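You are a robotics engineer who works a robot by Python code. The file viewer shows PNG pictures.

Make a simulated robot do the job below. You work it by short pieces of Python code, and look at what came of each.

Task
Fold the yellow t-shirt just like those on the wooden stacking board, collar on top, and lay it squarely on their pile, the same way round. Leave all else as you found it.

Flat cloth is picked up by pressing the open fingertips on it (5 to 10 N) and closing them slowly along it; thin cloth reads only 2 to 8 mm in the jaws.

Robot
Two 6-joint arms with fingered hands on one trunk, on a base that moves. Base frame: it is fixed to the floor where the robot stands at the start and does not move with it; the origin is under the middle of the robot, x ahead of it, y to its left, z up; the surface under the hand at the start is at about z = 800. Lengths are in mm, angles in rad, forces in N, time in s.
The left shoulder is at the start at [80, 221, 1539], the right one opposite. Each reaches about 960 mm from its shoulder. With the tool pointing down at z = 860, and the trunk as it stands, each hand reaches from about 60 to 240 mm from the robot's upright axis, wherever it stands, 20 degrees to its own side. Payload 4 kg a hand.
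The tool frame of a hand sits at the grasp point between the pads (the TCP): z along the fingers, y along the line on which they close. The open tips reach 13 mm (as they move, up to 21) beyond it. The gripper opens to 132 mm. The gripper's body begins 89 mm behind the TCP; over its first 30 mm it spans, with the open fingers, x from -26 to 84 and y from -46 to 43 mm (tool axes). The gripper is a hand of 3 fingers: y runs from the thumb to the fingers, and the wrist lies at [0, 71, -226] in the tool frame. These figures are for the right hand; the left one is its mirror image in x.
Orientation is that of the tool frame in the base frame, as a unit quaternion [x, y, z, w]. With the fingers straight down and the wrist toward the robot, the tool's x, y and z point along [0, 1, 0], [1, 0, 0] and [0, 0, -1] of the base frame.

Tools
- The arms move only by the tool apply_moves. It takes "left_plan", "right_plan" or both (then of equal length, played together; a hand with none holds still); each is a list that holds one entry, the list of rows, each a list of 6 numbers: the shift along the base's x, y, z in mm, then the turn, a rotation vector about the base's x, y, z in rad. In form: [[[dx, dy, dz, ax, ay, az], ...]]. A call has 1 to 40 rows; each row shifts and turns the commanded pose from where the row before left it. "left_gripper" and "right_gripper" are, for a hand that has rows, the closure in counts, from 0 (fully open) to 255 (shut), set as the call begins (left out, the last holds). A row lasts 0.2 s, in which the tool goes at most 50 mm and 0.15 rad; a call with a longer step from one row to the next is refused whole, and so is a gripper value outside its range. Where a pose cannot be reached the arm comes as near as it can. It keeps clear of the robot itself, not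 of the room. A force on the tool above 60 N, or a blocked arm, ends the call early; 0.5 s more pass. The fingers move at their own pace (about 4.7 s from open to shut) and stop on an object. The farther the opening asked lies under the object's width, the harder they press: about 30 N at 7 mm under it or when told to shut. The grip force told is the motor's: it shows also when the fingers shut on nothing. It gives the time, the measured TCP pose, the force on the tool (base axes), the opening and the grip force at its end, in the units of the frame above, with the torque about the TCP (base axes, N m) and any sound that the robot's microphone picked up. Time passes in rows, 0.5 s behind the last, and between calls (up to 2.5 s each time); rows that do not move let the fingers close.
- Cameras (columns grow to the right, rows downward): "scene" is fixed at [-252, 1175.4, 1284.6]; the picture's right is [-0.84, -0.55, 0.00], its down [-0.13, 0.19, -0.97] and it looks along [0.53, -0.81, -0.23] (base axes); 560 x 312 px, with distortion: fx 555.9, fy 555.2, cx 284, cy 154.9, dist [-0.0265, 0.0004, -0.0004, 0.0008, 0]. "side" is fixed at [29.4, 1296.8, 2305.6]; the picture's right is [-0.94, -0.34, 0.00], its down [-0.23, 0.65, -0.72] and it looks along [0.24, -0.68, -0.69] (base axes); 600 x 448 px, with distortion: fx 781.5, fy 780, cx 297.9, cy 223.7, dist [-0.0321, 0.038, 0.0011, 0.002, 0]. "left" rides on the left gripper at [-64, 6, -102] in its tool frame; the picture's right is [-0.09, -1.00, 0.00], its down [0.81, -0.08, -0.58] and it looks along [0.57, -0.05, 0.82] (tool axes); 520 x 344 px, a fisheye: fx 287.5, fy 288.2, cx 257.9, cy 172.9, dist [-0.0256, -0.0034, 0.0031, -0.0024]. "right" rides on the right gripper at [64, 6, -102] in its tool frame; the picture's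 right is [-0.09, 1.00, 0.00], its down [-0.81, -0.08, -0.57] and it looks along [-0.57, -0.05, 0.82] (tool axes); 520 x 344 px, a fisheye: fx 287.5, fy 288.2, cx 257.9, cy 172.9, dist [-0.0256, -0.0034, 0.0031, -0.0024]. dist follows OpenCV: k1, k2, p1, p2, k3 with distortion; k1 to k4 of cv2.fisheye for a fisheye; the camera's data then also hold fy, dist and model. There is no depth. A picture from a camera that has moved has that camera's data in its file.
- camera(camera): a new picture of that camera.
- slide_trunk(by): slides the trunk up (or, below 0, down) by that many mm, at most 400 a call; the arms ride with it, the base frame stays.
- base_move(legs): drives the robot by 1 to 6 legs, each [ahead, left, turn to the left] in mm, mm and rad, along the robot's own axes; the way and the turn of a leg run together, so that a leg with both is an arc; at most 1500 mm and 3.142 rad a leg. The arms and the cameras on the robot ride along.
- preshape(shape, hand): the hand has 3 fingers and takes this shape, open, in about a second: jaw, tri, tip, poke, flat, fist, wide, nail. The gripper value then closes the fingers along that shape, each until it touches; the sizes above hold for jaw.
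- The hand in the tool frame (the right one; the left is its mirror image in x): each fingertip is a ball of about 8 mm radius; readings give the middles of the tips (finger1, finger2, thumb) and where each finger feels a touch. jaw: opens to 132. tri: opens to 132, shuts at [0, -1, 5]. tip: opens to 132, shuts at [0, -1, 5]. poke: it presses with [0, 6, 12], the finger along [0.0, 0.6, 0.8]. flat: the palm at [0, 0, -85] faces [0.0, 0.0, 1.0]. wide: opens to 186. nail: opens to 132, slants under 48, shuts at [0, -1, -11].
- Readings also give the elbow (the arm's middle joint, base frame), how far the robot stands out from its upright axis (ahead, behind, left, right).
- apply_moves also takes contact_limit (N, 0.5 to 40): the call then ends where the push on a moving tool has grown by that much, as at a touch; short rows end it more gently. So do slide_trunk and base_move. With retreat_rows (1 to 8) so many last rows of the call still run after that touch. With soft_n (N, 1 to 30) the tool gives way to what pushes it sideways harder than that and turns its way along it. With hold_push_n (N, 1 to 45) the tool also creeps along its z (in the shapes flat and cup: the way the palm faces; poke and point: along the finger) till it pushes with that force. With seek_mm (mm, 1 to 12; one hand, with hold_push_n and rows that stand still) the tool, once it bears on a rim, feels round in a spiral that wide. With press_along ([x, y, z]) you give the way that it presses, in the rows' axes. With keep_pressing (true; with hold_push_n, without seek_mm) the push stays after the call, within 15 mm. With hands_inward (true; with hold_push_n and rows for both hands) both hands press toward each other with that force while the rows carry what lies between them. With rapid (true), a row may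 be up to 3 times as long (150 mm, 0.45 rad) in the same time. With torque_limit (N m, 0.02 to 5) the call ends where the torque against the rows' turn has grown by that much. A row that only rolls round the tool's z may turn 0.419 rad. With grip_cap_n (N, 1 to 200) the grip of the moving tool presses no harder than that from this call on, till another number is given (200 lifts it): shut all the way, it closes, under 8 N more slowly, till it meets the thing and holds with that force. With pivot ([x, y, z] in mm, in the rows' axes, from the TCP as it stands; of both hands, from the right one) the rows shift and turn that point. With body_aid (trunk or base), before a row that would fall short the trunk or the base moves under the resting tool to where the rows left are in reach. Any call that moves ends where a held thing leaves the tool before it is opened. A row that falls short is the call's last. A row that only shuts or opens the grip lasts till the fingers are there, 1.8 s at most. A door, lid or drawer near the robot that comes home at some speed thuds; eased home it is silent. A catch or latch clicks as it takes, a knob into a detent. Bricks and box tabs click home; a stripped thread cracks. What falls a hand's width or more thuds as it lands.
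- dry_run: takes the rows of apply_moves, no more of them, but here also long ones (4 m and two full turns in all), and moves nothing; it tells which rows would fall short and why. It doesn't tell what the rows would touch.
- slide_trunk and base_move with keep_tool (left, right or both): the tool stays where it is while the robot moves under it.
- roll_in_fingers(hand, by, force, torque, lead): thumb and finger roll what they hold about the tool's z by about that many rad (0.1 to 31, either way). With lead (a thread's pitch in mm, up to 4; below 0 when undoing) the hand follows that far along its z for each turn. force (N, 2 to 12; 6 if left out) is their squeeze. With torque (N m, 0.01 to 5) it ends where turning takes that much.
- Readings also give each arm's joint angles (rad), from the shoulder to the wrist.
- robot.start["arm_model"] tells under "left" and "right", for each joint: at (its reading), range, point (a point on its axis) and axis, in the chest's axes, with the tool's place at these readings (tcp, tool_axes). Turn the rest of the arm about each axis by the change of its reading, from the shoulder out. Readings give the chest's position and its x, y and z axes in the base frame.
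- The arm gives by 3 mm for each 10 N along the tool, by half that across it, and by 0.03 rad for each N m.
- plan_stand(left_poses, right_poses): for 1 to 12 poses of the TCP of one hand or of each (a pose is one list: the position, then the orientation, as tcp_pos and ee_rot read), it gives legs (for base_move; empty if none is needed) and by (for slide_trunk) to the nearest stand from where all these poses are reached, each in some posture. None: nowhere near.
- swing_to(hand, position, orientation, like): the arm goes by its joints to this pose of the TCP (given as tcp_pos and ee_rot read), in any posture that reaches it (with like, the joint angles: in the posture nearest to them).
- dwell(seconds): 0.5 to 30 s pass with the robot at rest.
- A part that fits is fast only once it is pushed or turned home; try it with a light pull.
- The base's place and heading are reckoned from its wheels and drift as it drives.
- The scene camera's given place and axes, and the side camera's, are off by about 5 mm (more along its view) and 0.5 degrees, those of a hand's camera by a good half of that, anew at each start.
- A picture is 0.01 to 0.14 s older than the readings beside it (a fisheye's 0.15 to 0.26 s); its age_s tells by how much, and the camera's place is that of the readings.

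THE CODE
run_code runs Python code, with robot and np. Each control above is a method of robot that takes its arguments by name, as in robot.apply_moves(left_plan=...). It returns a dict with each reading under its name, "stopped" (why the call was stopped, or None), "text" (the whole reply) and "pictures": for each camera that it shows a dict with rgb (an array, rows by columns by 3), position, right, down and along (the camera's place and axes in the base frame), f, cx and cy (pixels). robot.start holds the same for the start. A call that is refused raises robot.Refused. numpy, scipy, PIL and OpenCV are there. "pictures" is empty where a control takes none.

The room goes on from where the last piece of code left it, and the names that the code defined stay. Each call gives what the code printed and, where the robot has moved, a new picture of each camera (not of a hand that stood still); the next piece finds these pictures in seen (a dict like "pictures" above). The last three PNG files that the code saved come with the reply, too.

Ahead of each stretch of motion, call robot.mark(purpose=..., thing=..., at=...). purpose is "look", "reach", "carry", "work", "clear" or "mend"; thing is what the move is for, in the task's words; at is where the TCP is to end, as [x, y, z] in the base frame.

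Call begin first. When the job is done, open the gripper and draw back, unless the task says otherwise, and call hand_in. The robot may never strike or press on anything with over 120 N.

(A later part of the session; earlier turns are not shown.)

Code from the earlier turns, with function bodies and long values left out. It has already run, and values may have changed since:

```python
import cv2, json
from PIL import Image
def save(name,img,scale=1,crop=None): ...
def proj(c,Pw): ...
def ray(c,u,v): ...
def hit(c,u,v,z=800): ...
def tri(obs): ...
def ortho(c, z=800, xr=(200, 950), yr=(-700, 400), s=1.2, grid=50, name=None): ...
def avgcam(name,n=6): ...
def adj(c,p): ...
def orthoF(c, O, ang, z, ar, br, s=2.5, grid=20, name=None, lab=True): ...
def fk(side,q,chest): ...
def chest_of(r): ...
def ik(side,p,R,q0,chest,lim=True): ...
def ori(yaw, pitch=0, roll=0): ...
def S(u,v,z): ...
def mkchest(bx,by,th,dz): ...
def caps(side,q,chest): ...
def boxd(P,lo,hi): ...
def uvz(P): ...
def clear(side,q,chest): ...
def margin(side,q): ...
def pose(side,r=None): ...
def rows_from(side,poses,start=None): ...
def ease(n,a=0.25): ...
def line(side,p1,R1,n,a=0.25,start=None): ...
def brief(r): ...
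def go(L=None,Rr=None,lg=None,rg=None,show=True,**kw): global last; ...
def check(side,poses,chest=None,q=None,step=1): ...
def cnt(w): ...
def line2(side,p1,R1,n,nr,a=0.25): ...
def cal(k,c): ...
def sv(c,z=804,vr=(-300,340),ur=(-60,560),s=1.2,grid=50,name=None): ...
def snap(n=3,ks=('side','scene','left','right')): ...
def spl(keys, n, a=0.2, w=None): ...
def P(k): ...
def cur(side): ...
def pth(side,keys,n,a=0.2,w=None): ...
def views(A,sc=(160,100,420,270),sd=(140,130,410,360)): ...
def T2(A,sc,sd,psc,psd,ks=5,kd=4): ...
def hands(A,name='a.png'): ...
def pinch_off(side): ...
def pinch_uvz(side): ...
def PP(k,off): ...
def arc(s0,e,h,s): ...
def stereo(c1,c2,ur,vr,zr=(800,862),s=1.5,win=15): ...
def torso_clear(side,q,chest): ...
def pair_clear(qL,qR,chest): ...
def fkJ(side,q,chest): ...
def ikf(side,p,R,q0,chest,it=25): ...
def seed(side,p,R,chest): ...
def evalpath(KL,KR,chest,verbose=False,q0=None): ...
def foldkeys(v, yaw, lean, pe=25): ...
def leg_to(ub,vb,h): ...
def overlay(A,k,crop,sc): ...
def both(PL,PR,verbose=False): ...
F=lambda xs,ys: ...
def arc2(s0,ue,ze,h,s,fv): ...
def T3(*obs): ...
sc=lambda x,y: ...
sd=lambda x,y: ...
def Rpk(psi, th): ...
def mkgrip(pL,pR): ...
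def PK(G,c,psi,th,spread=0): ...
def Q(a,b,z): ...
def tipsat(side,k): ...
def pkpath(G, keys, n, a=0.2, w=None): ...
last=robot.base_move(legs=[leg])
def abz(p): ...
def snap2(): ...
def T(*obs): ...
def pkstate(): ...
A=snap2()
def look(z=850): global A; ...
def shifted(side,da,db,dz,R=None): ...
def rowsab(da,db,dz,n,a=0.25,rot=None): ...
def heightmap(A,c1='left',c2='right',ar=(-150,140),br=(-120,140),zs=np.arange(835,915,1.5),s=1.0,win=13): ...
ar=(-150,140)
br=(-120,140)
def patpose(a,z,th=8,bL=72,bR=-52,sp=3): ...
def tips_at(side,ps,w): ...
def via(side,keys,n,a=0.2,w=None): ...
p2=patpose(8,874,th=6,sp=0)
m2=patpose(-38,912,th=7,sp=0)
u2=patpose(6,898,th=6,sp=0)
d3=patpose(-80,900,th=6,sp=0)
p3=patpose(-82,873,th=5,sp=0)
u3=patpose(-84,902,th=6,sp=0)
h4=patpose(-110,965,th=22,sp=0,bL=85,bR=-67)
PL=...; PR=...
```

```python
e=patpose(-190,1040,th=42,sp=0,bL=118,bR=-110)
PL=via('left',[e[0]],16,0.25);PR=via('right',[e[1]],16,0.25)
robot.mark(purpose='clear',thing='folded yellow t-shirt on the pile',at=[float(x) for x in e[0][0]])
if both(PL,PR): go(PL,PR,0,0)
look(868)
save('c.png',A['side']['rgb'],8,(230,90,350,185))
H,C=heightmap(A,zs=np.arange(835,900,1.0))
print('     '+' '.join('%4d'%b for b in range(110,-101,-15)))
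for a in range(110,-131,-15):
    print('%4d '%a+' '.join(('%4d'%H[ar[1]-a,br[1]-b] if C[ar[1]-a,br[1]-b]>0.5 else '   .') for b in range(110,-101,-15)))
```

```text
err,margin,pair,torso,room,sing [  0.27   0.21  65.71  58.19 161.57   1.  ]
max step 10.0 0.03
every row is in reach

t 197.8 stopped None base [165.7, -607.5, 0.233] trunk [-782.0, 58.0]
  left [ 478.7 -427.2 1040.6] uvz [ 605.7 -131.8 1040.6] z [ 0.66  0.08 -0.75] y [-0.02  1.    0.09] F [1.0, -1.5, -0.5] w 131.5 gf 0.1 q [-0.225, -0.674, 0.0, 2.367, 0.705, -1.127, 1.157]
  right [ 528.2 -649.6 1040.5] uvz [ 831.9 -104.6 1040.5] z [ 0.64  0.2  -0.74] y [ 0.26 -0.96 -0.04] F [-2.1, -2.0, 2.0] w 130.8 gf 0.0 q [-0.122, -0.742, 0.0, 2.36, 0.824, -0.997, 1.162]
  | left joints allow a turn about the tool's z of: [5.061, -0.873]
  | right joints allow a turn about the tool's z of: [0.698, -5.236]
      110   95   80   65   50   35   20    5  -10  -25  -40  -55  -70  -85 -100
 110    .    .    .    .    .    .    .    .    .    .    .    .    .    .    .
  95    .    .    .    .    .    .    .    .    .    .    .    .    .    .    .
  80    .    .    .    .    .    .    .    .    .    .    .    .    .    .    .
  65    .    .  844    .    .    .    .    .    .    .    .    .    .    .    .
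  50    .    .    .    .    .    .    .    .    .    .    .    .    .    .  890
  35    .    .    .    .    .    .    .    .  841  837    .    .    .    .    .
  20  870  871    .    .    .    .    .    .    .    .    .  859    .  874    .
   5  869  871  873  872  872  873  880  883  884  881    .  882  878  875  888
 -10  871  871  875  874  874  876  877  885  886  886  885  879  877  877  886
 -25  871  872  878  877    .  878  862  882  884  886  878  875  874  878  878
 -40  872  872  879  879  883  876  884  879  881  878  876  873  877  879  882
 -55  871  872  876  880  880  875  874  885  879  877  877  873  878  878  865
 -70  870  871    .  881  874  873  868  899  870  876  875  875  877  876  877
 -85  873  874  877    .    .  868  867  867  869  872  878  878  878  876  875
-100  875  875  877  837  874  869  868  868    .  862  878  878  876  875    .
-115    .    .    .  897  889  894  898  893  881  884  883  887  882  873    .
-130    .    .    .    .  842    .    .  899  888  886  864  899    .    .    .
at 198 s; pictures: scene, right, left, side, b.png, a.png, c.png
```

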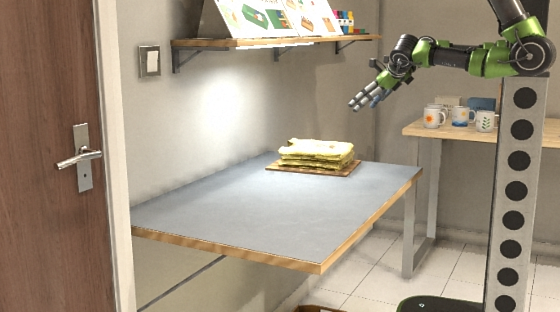

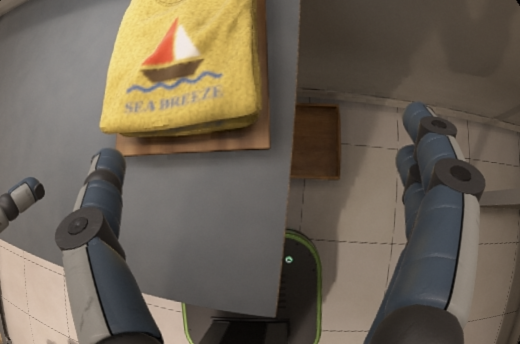

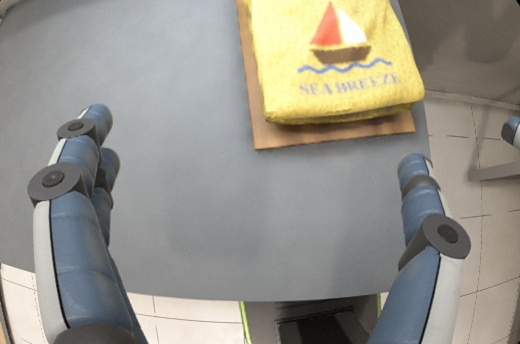

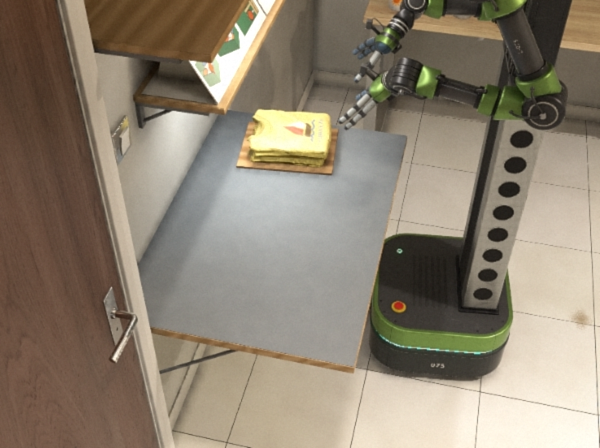

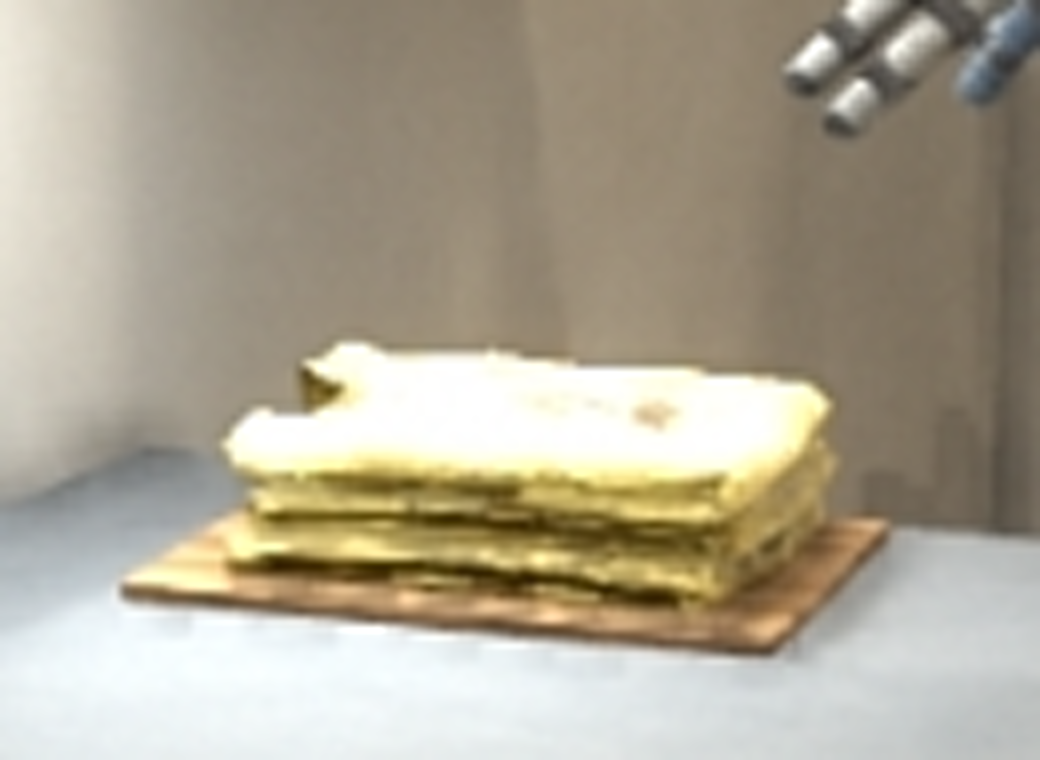

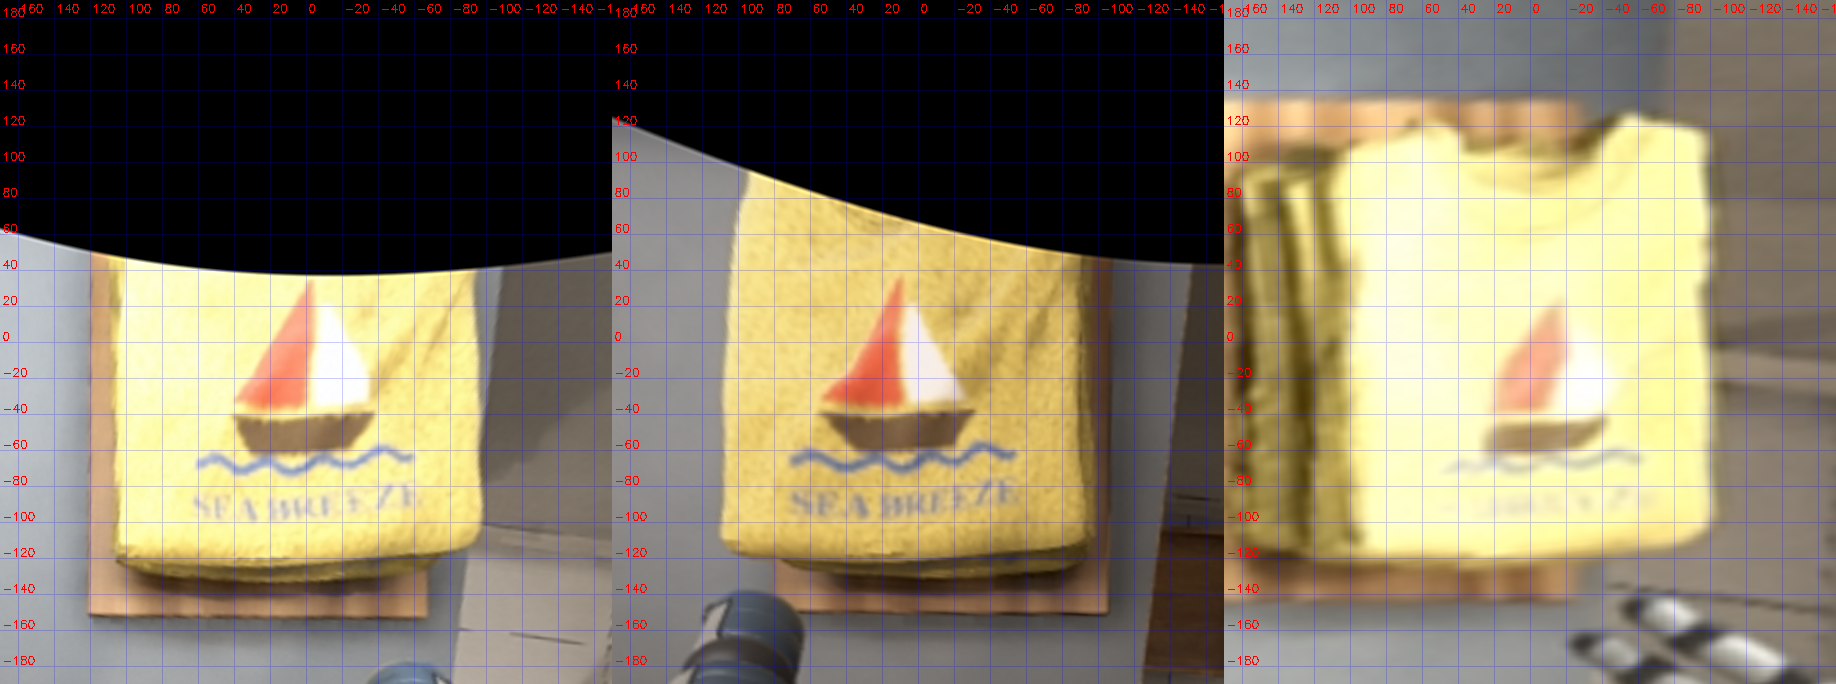

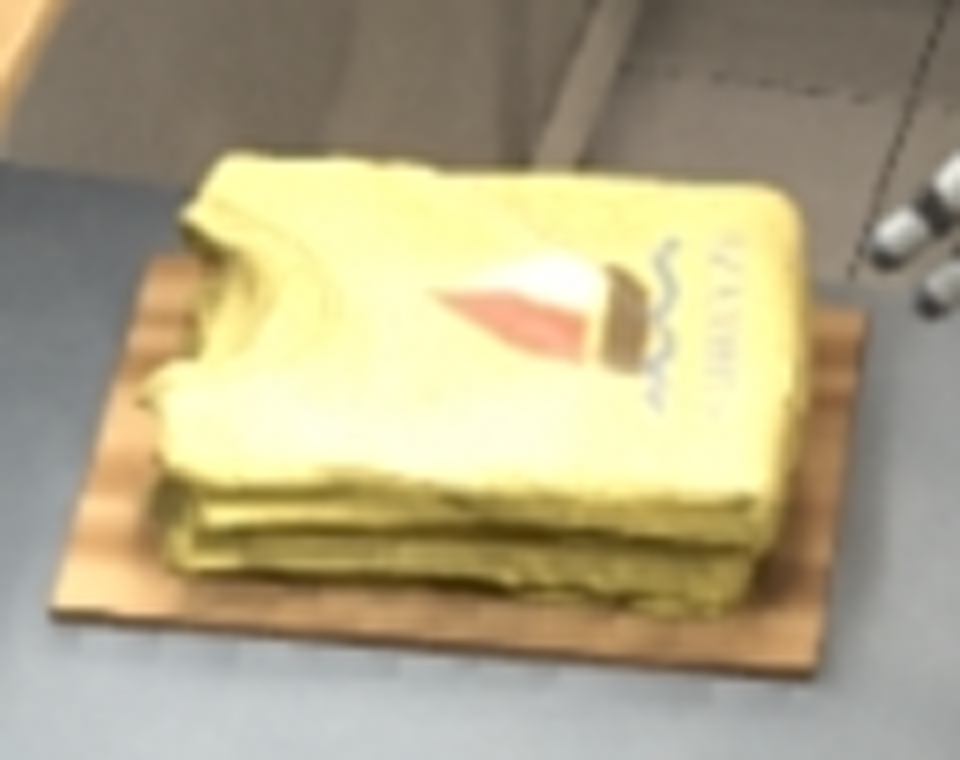

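```python
s0=robot.start['pictures']
a=np.hstack([s0['scene']['rgb'],A['scene']['rgb']]);b=np.hstack([s0['side']['rgb'],A['side']['rgb']])
Image.fromarray(cv2.resize(a,None,fx=1.7,fy=1.7,interpolation=cv2.INTER_CUBIC)).save('a.png')
Image.fromarray(cv2.resize(b,None,fx=1.6,fy=1.6,interpolation=cv2.INTER_CUBIC)).save('b.png')
c=np.hstack([s0['side']['rgb'][95:185,228:348],A['side']['rgb'][95:185,228:348]])
Image.fromarray(cv2.resize(c,None,fx=7,fy=7,interpolation=cv2.INTER_CUBIC)).save('c.png')
```

```text
at 198 s; pictures: a.png, b.png, c.png
```

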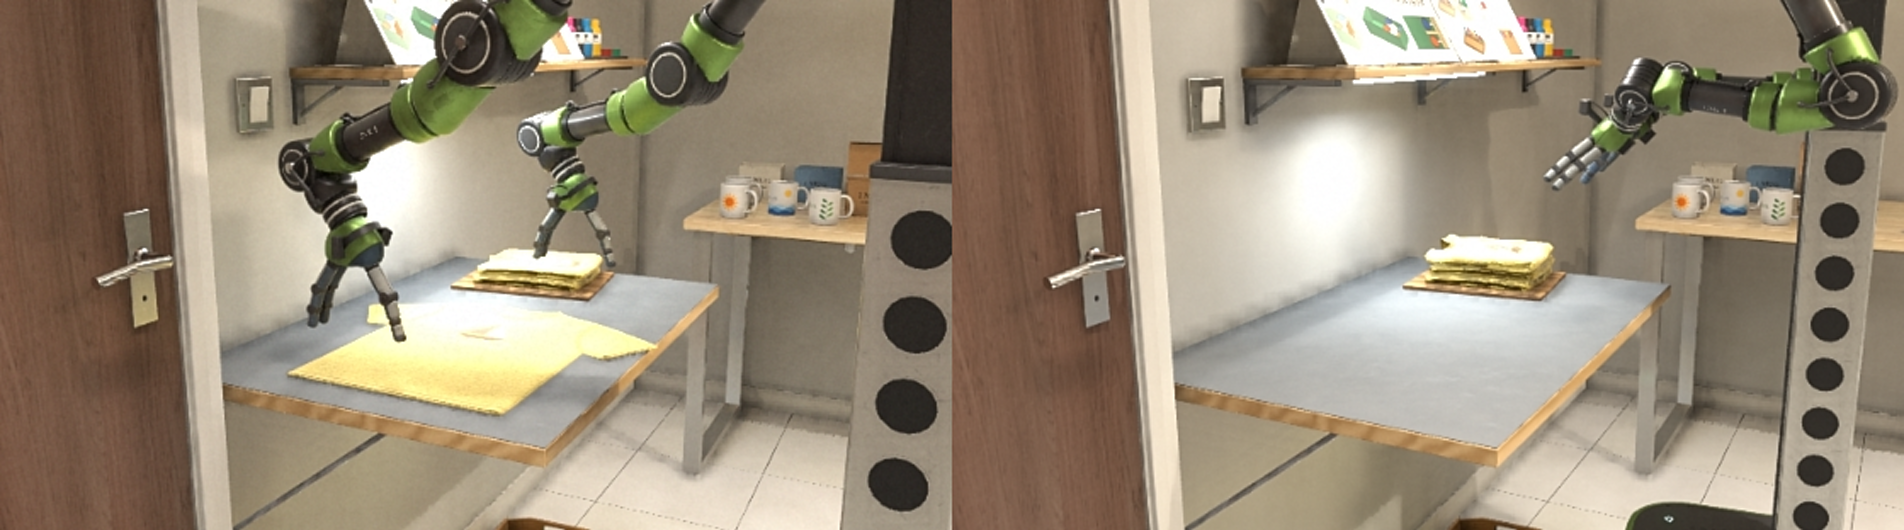

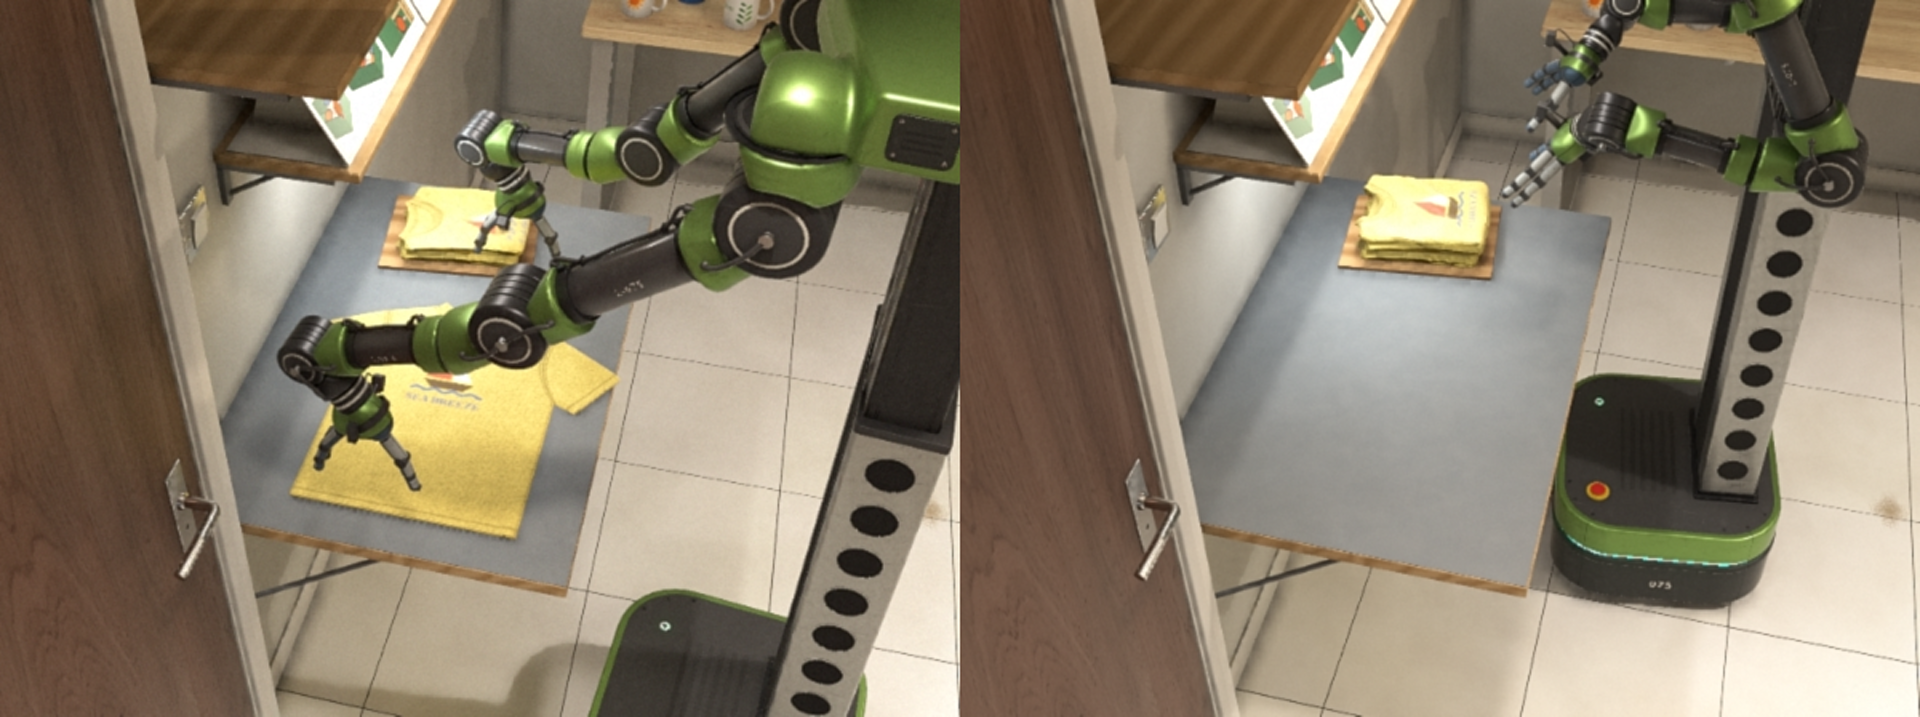

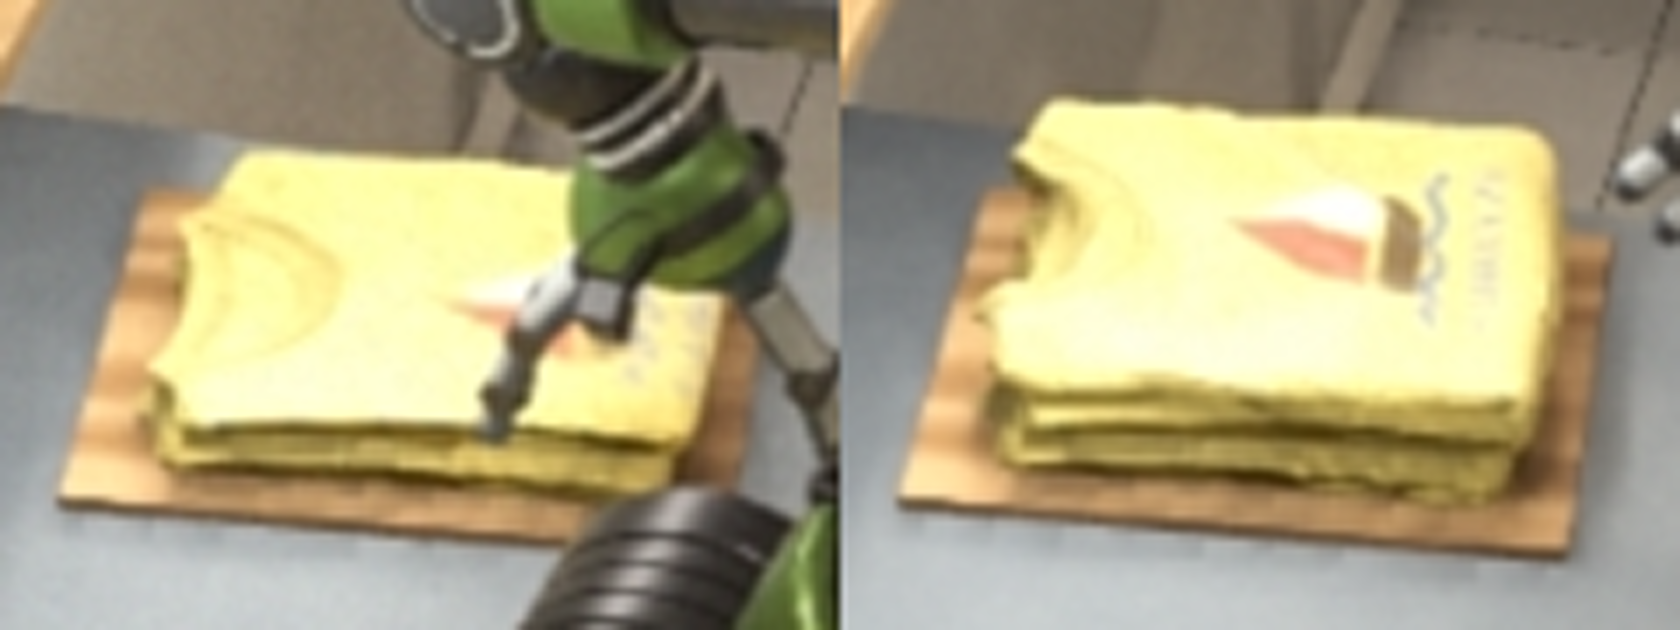

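Request:
hand_in()

```text
Handed in.
```

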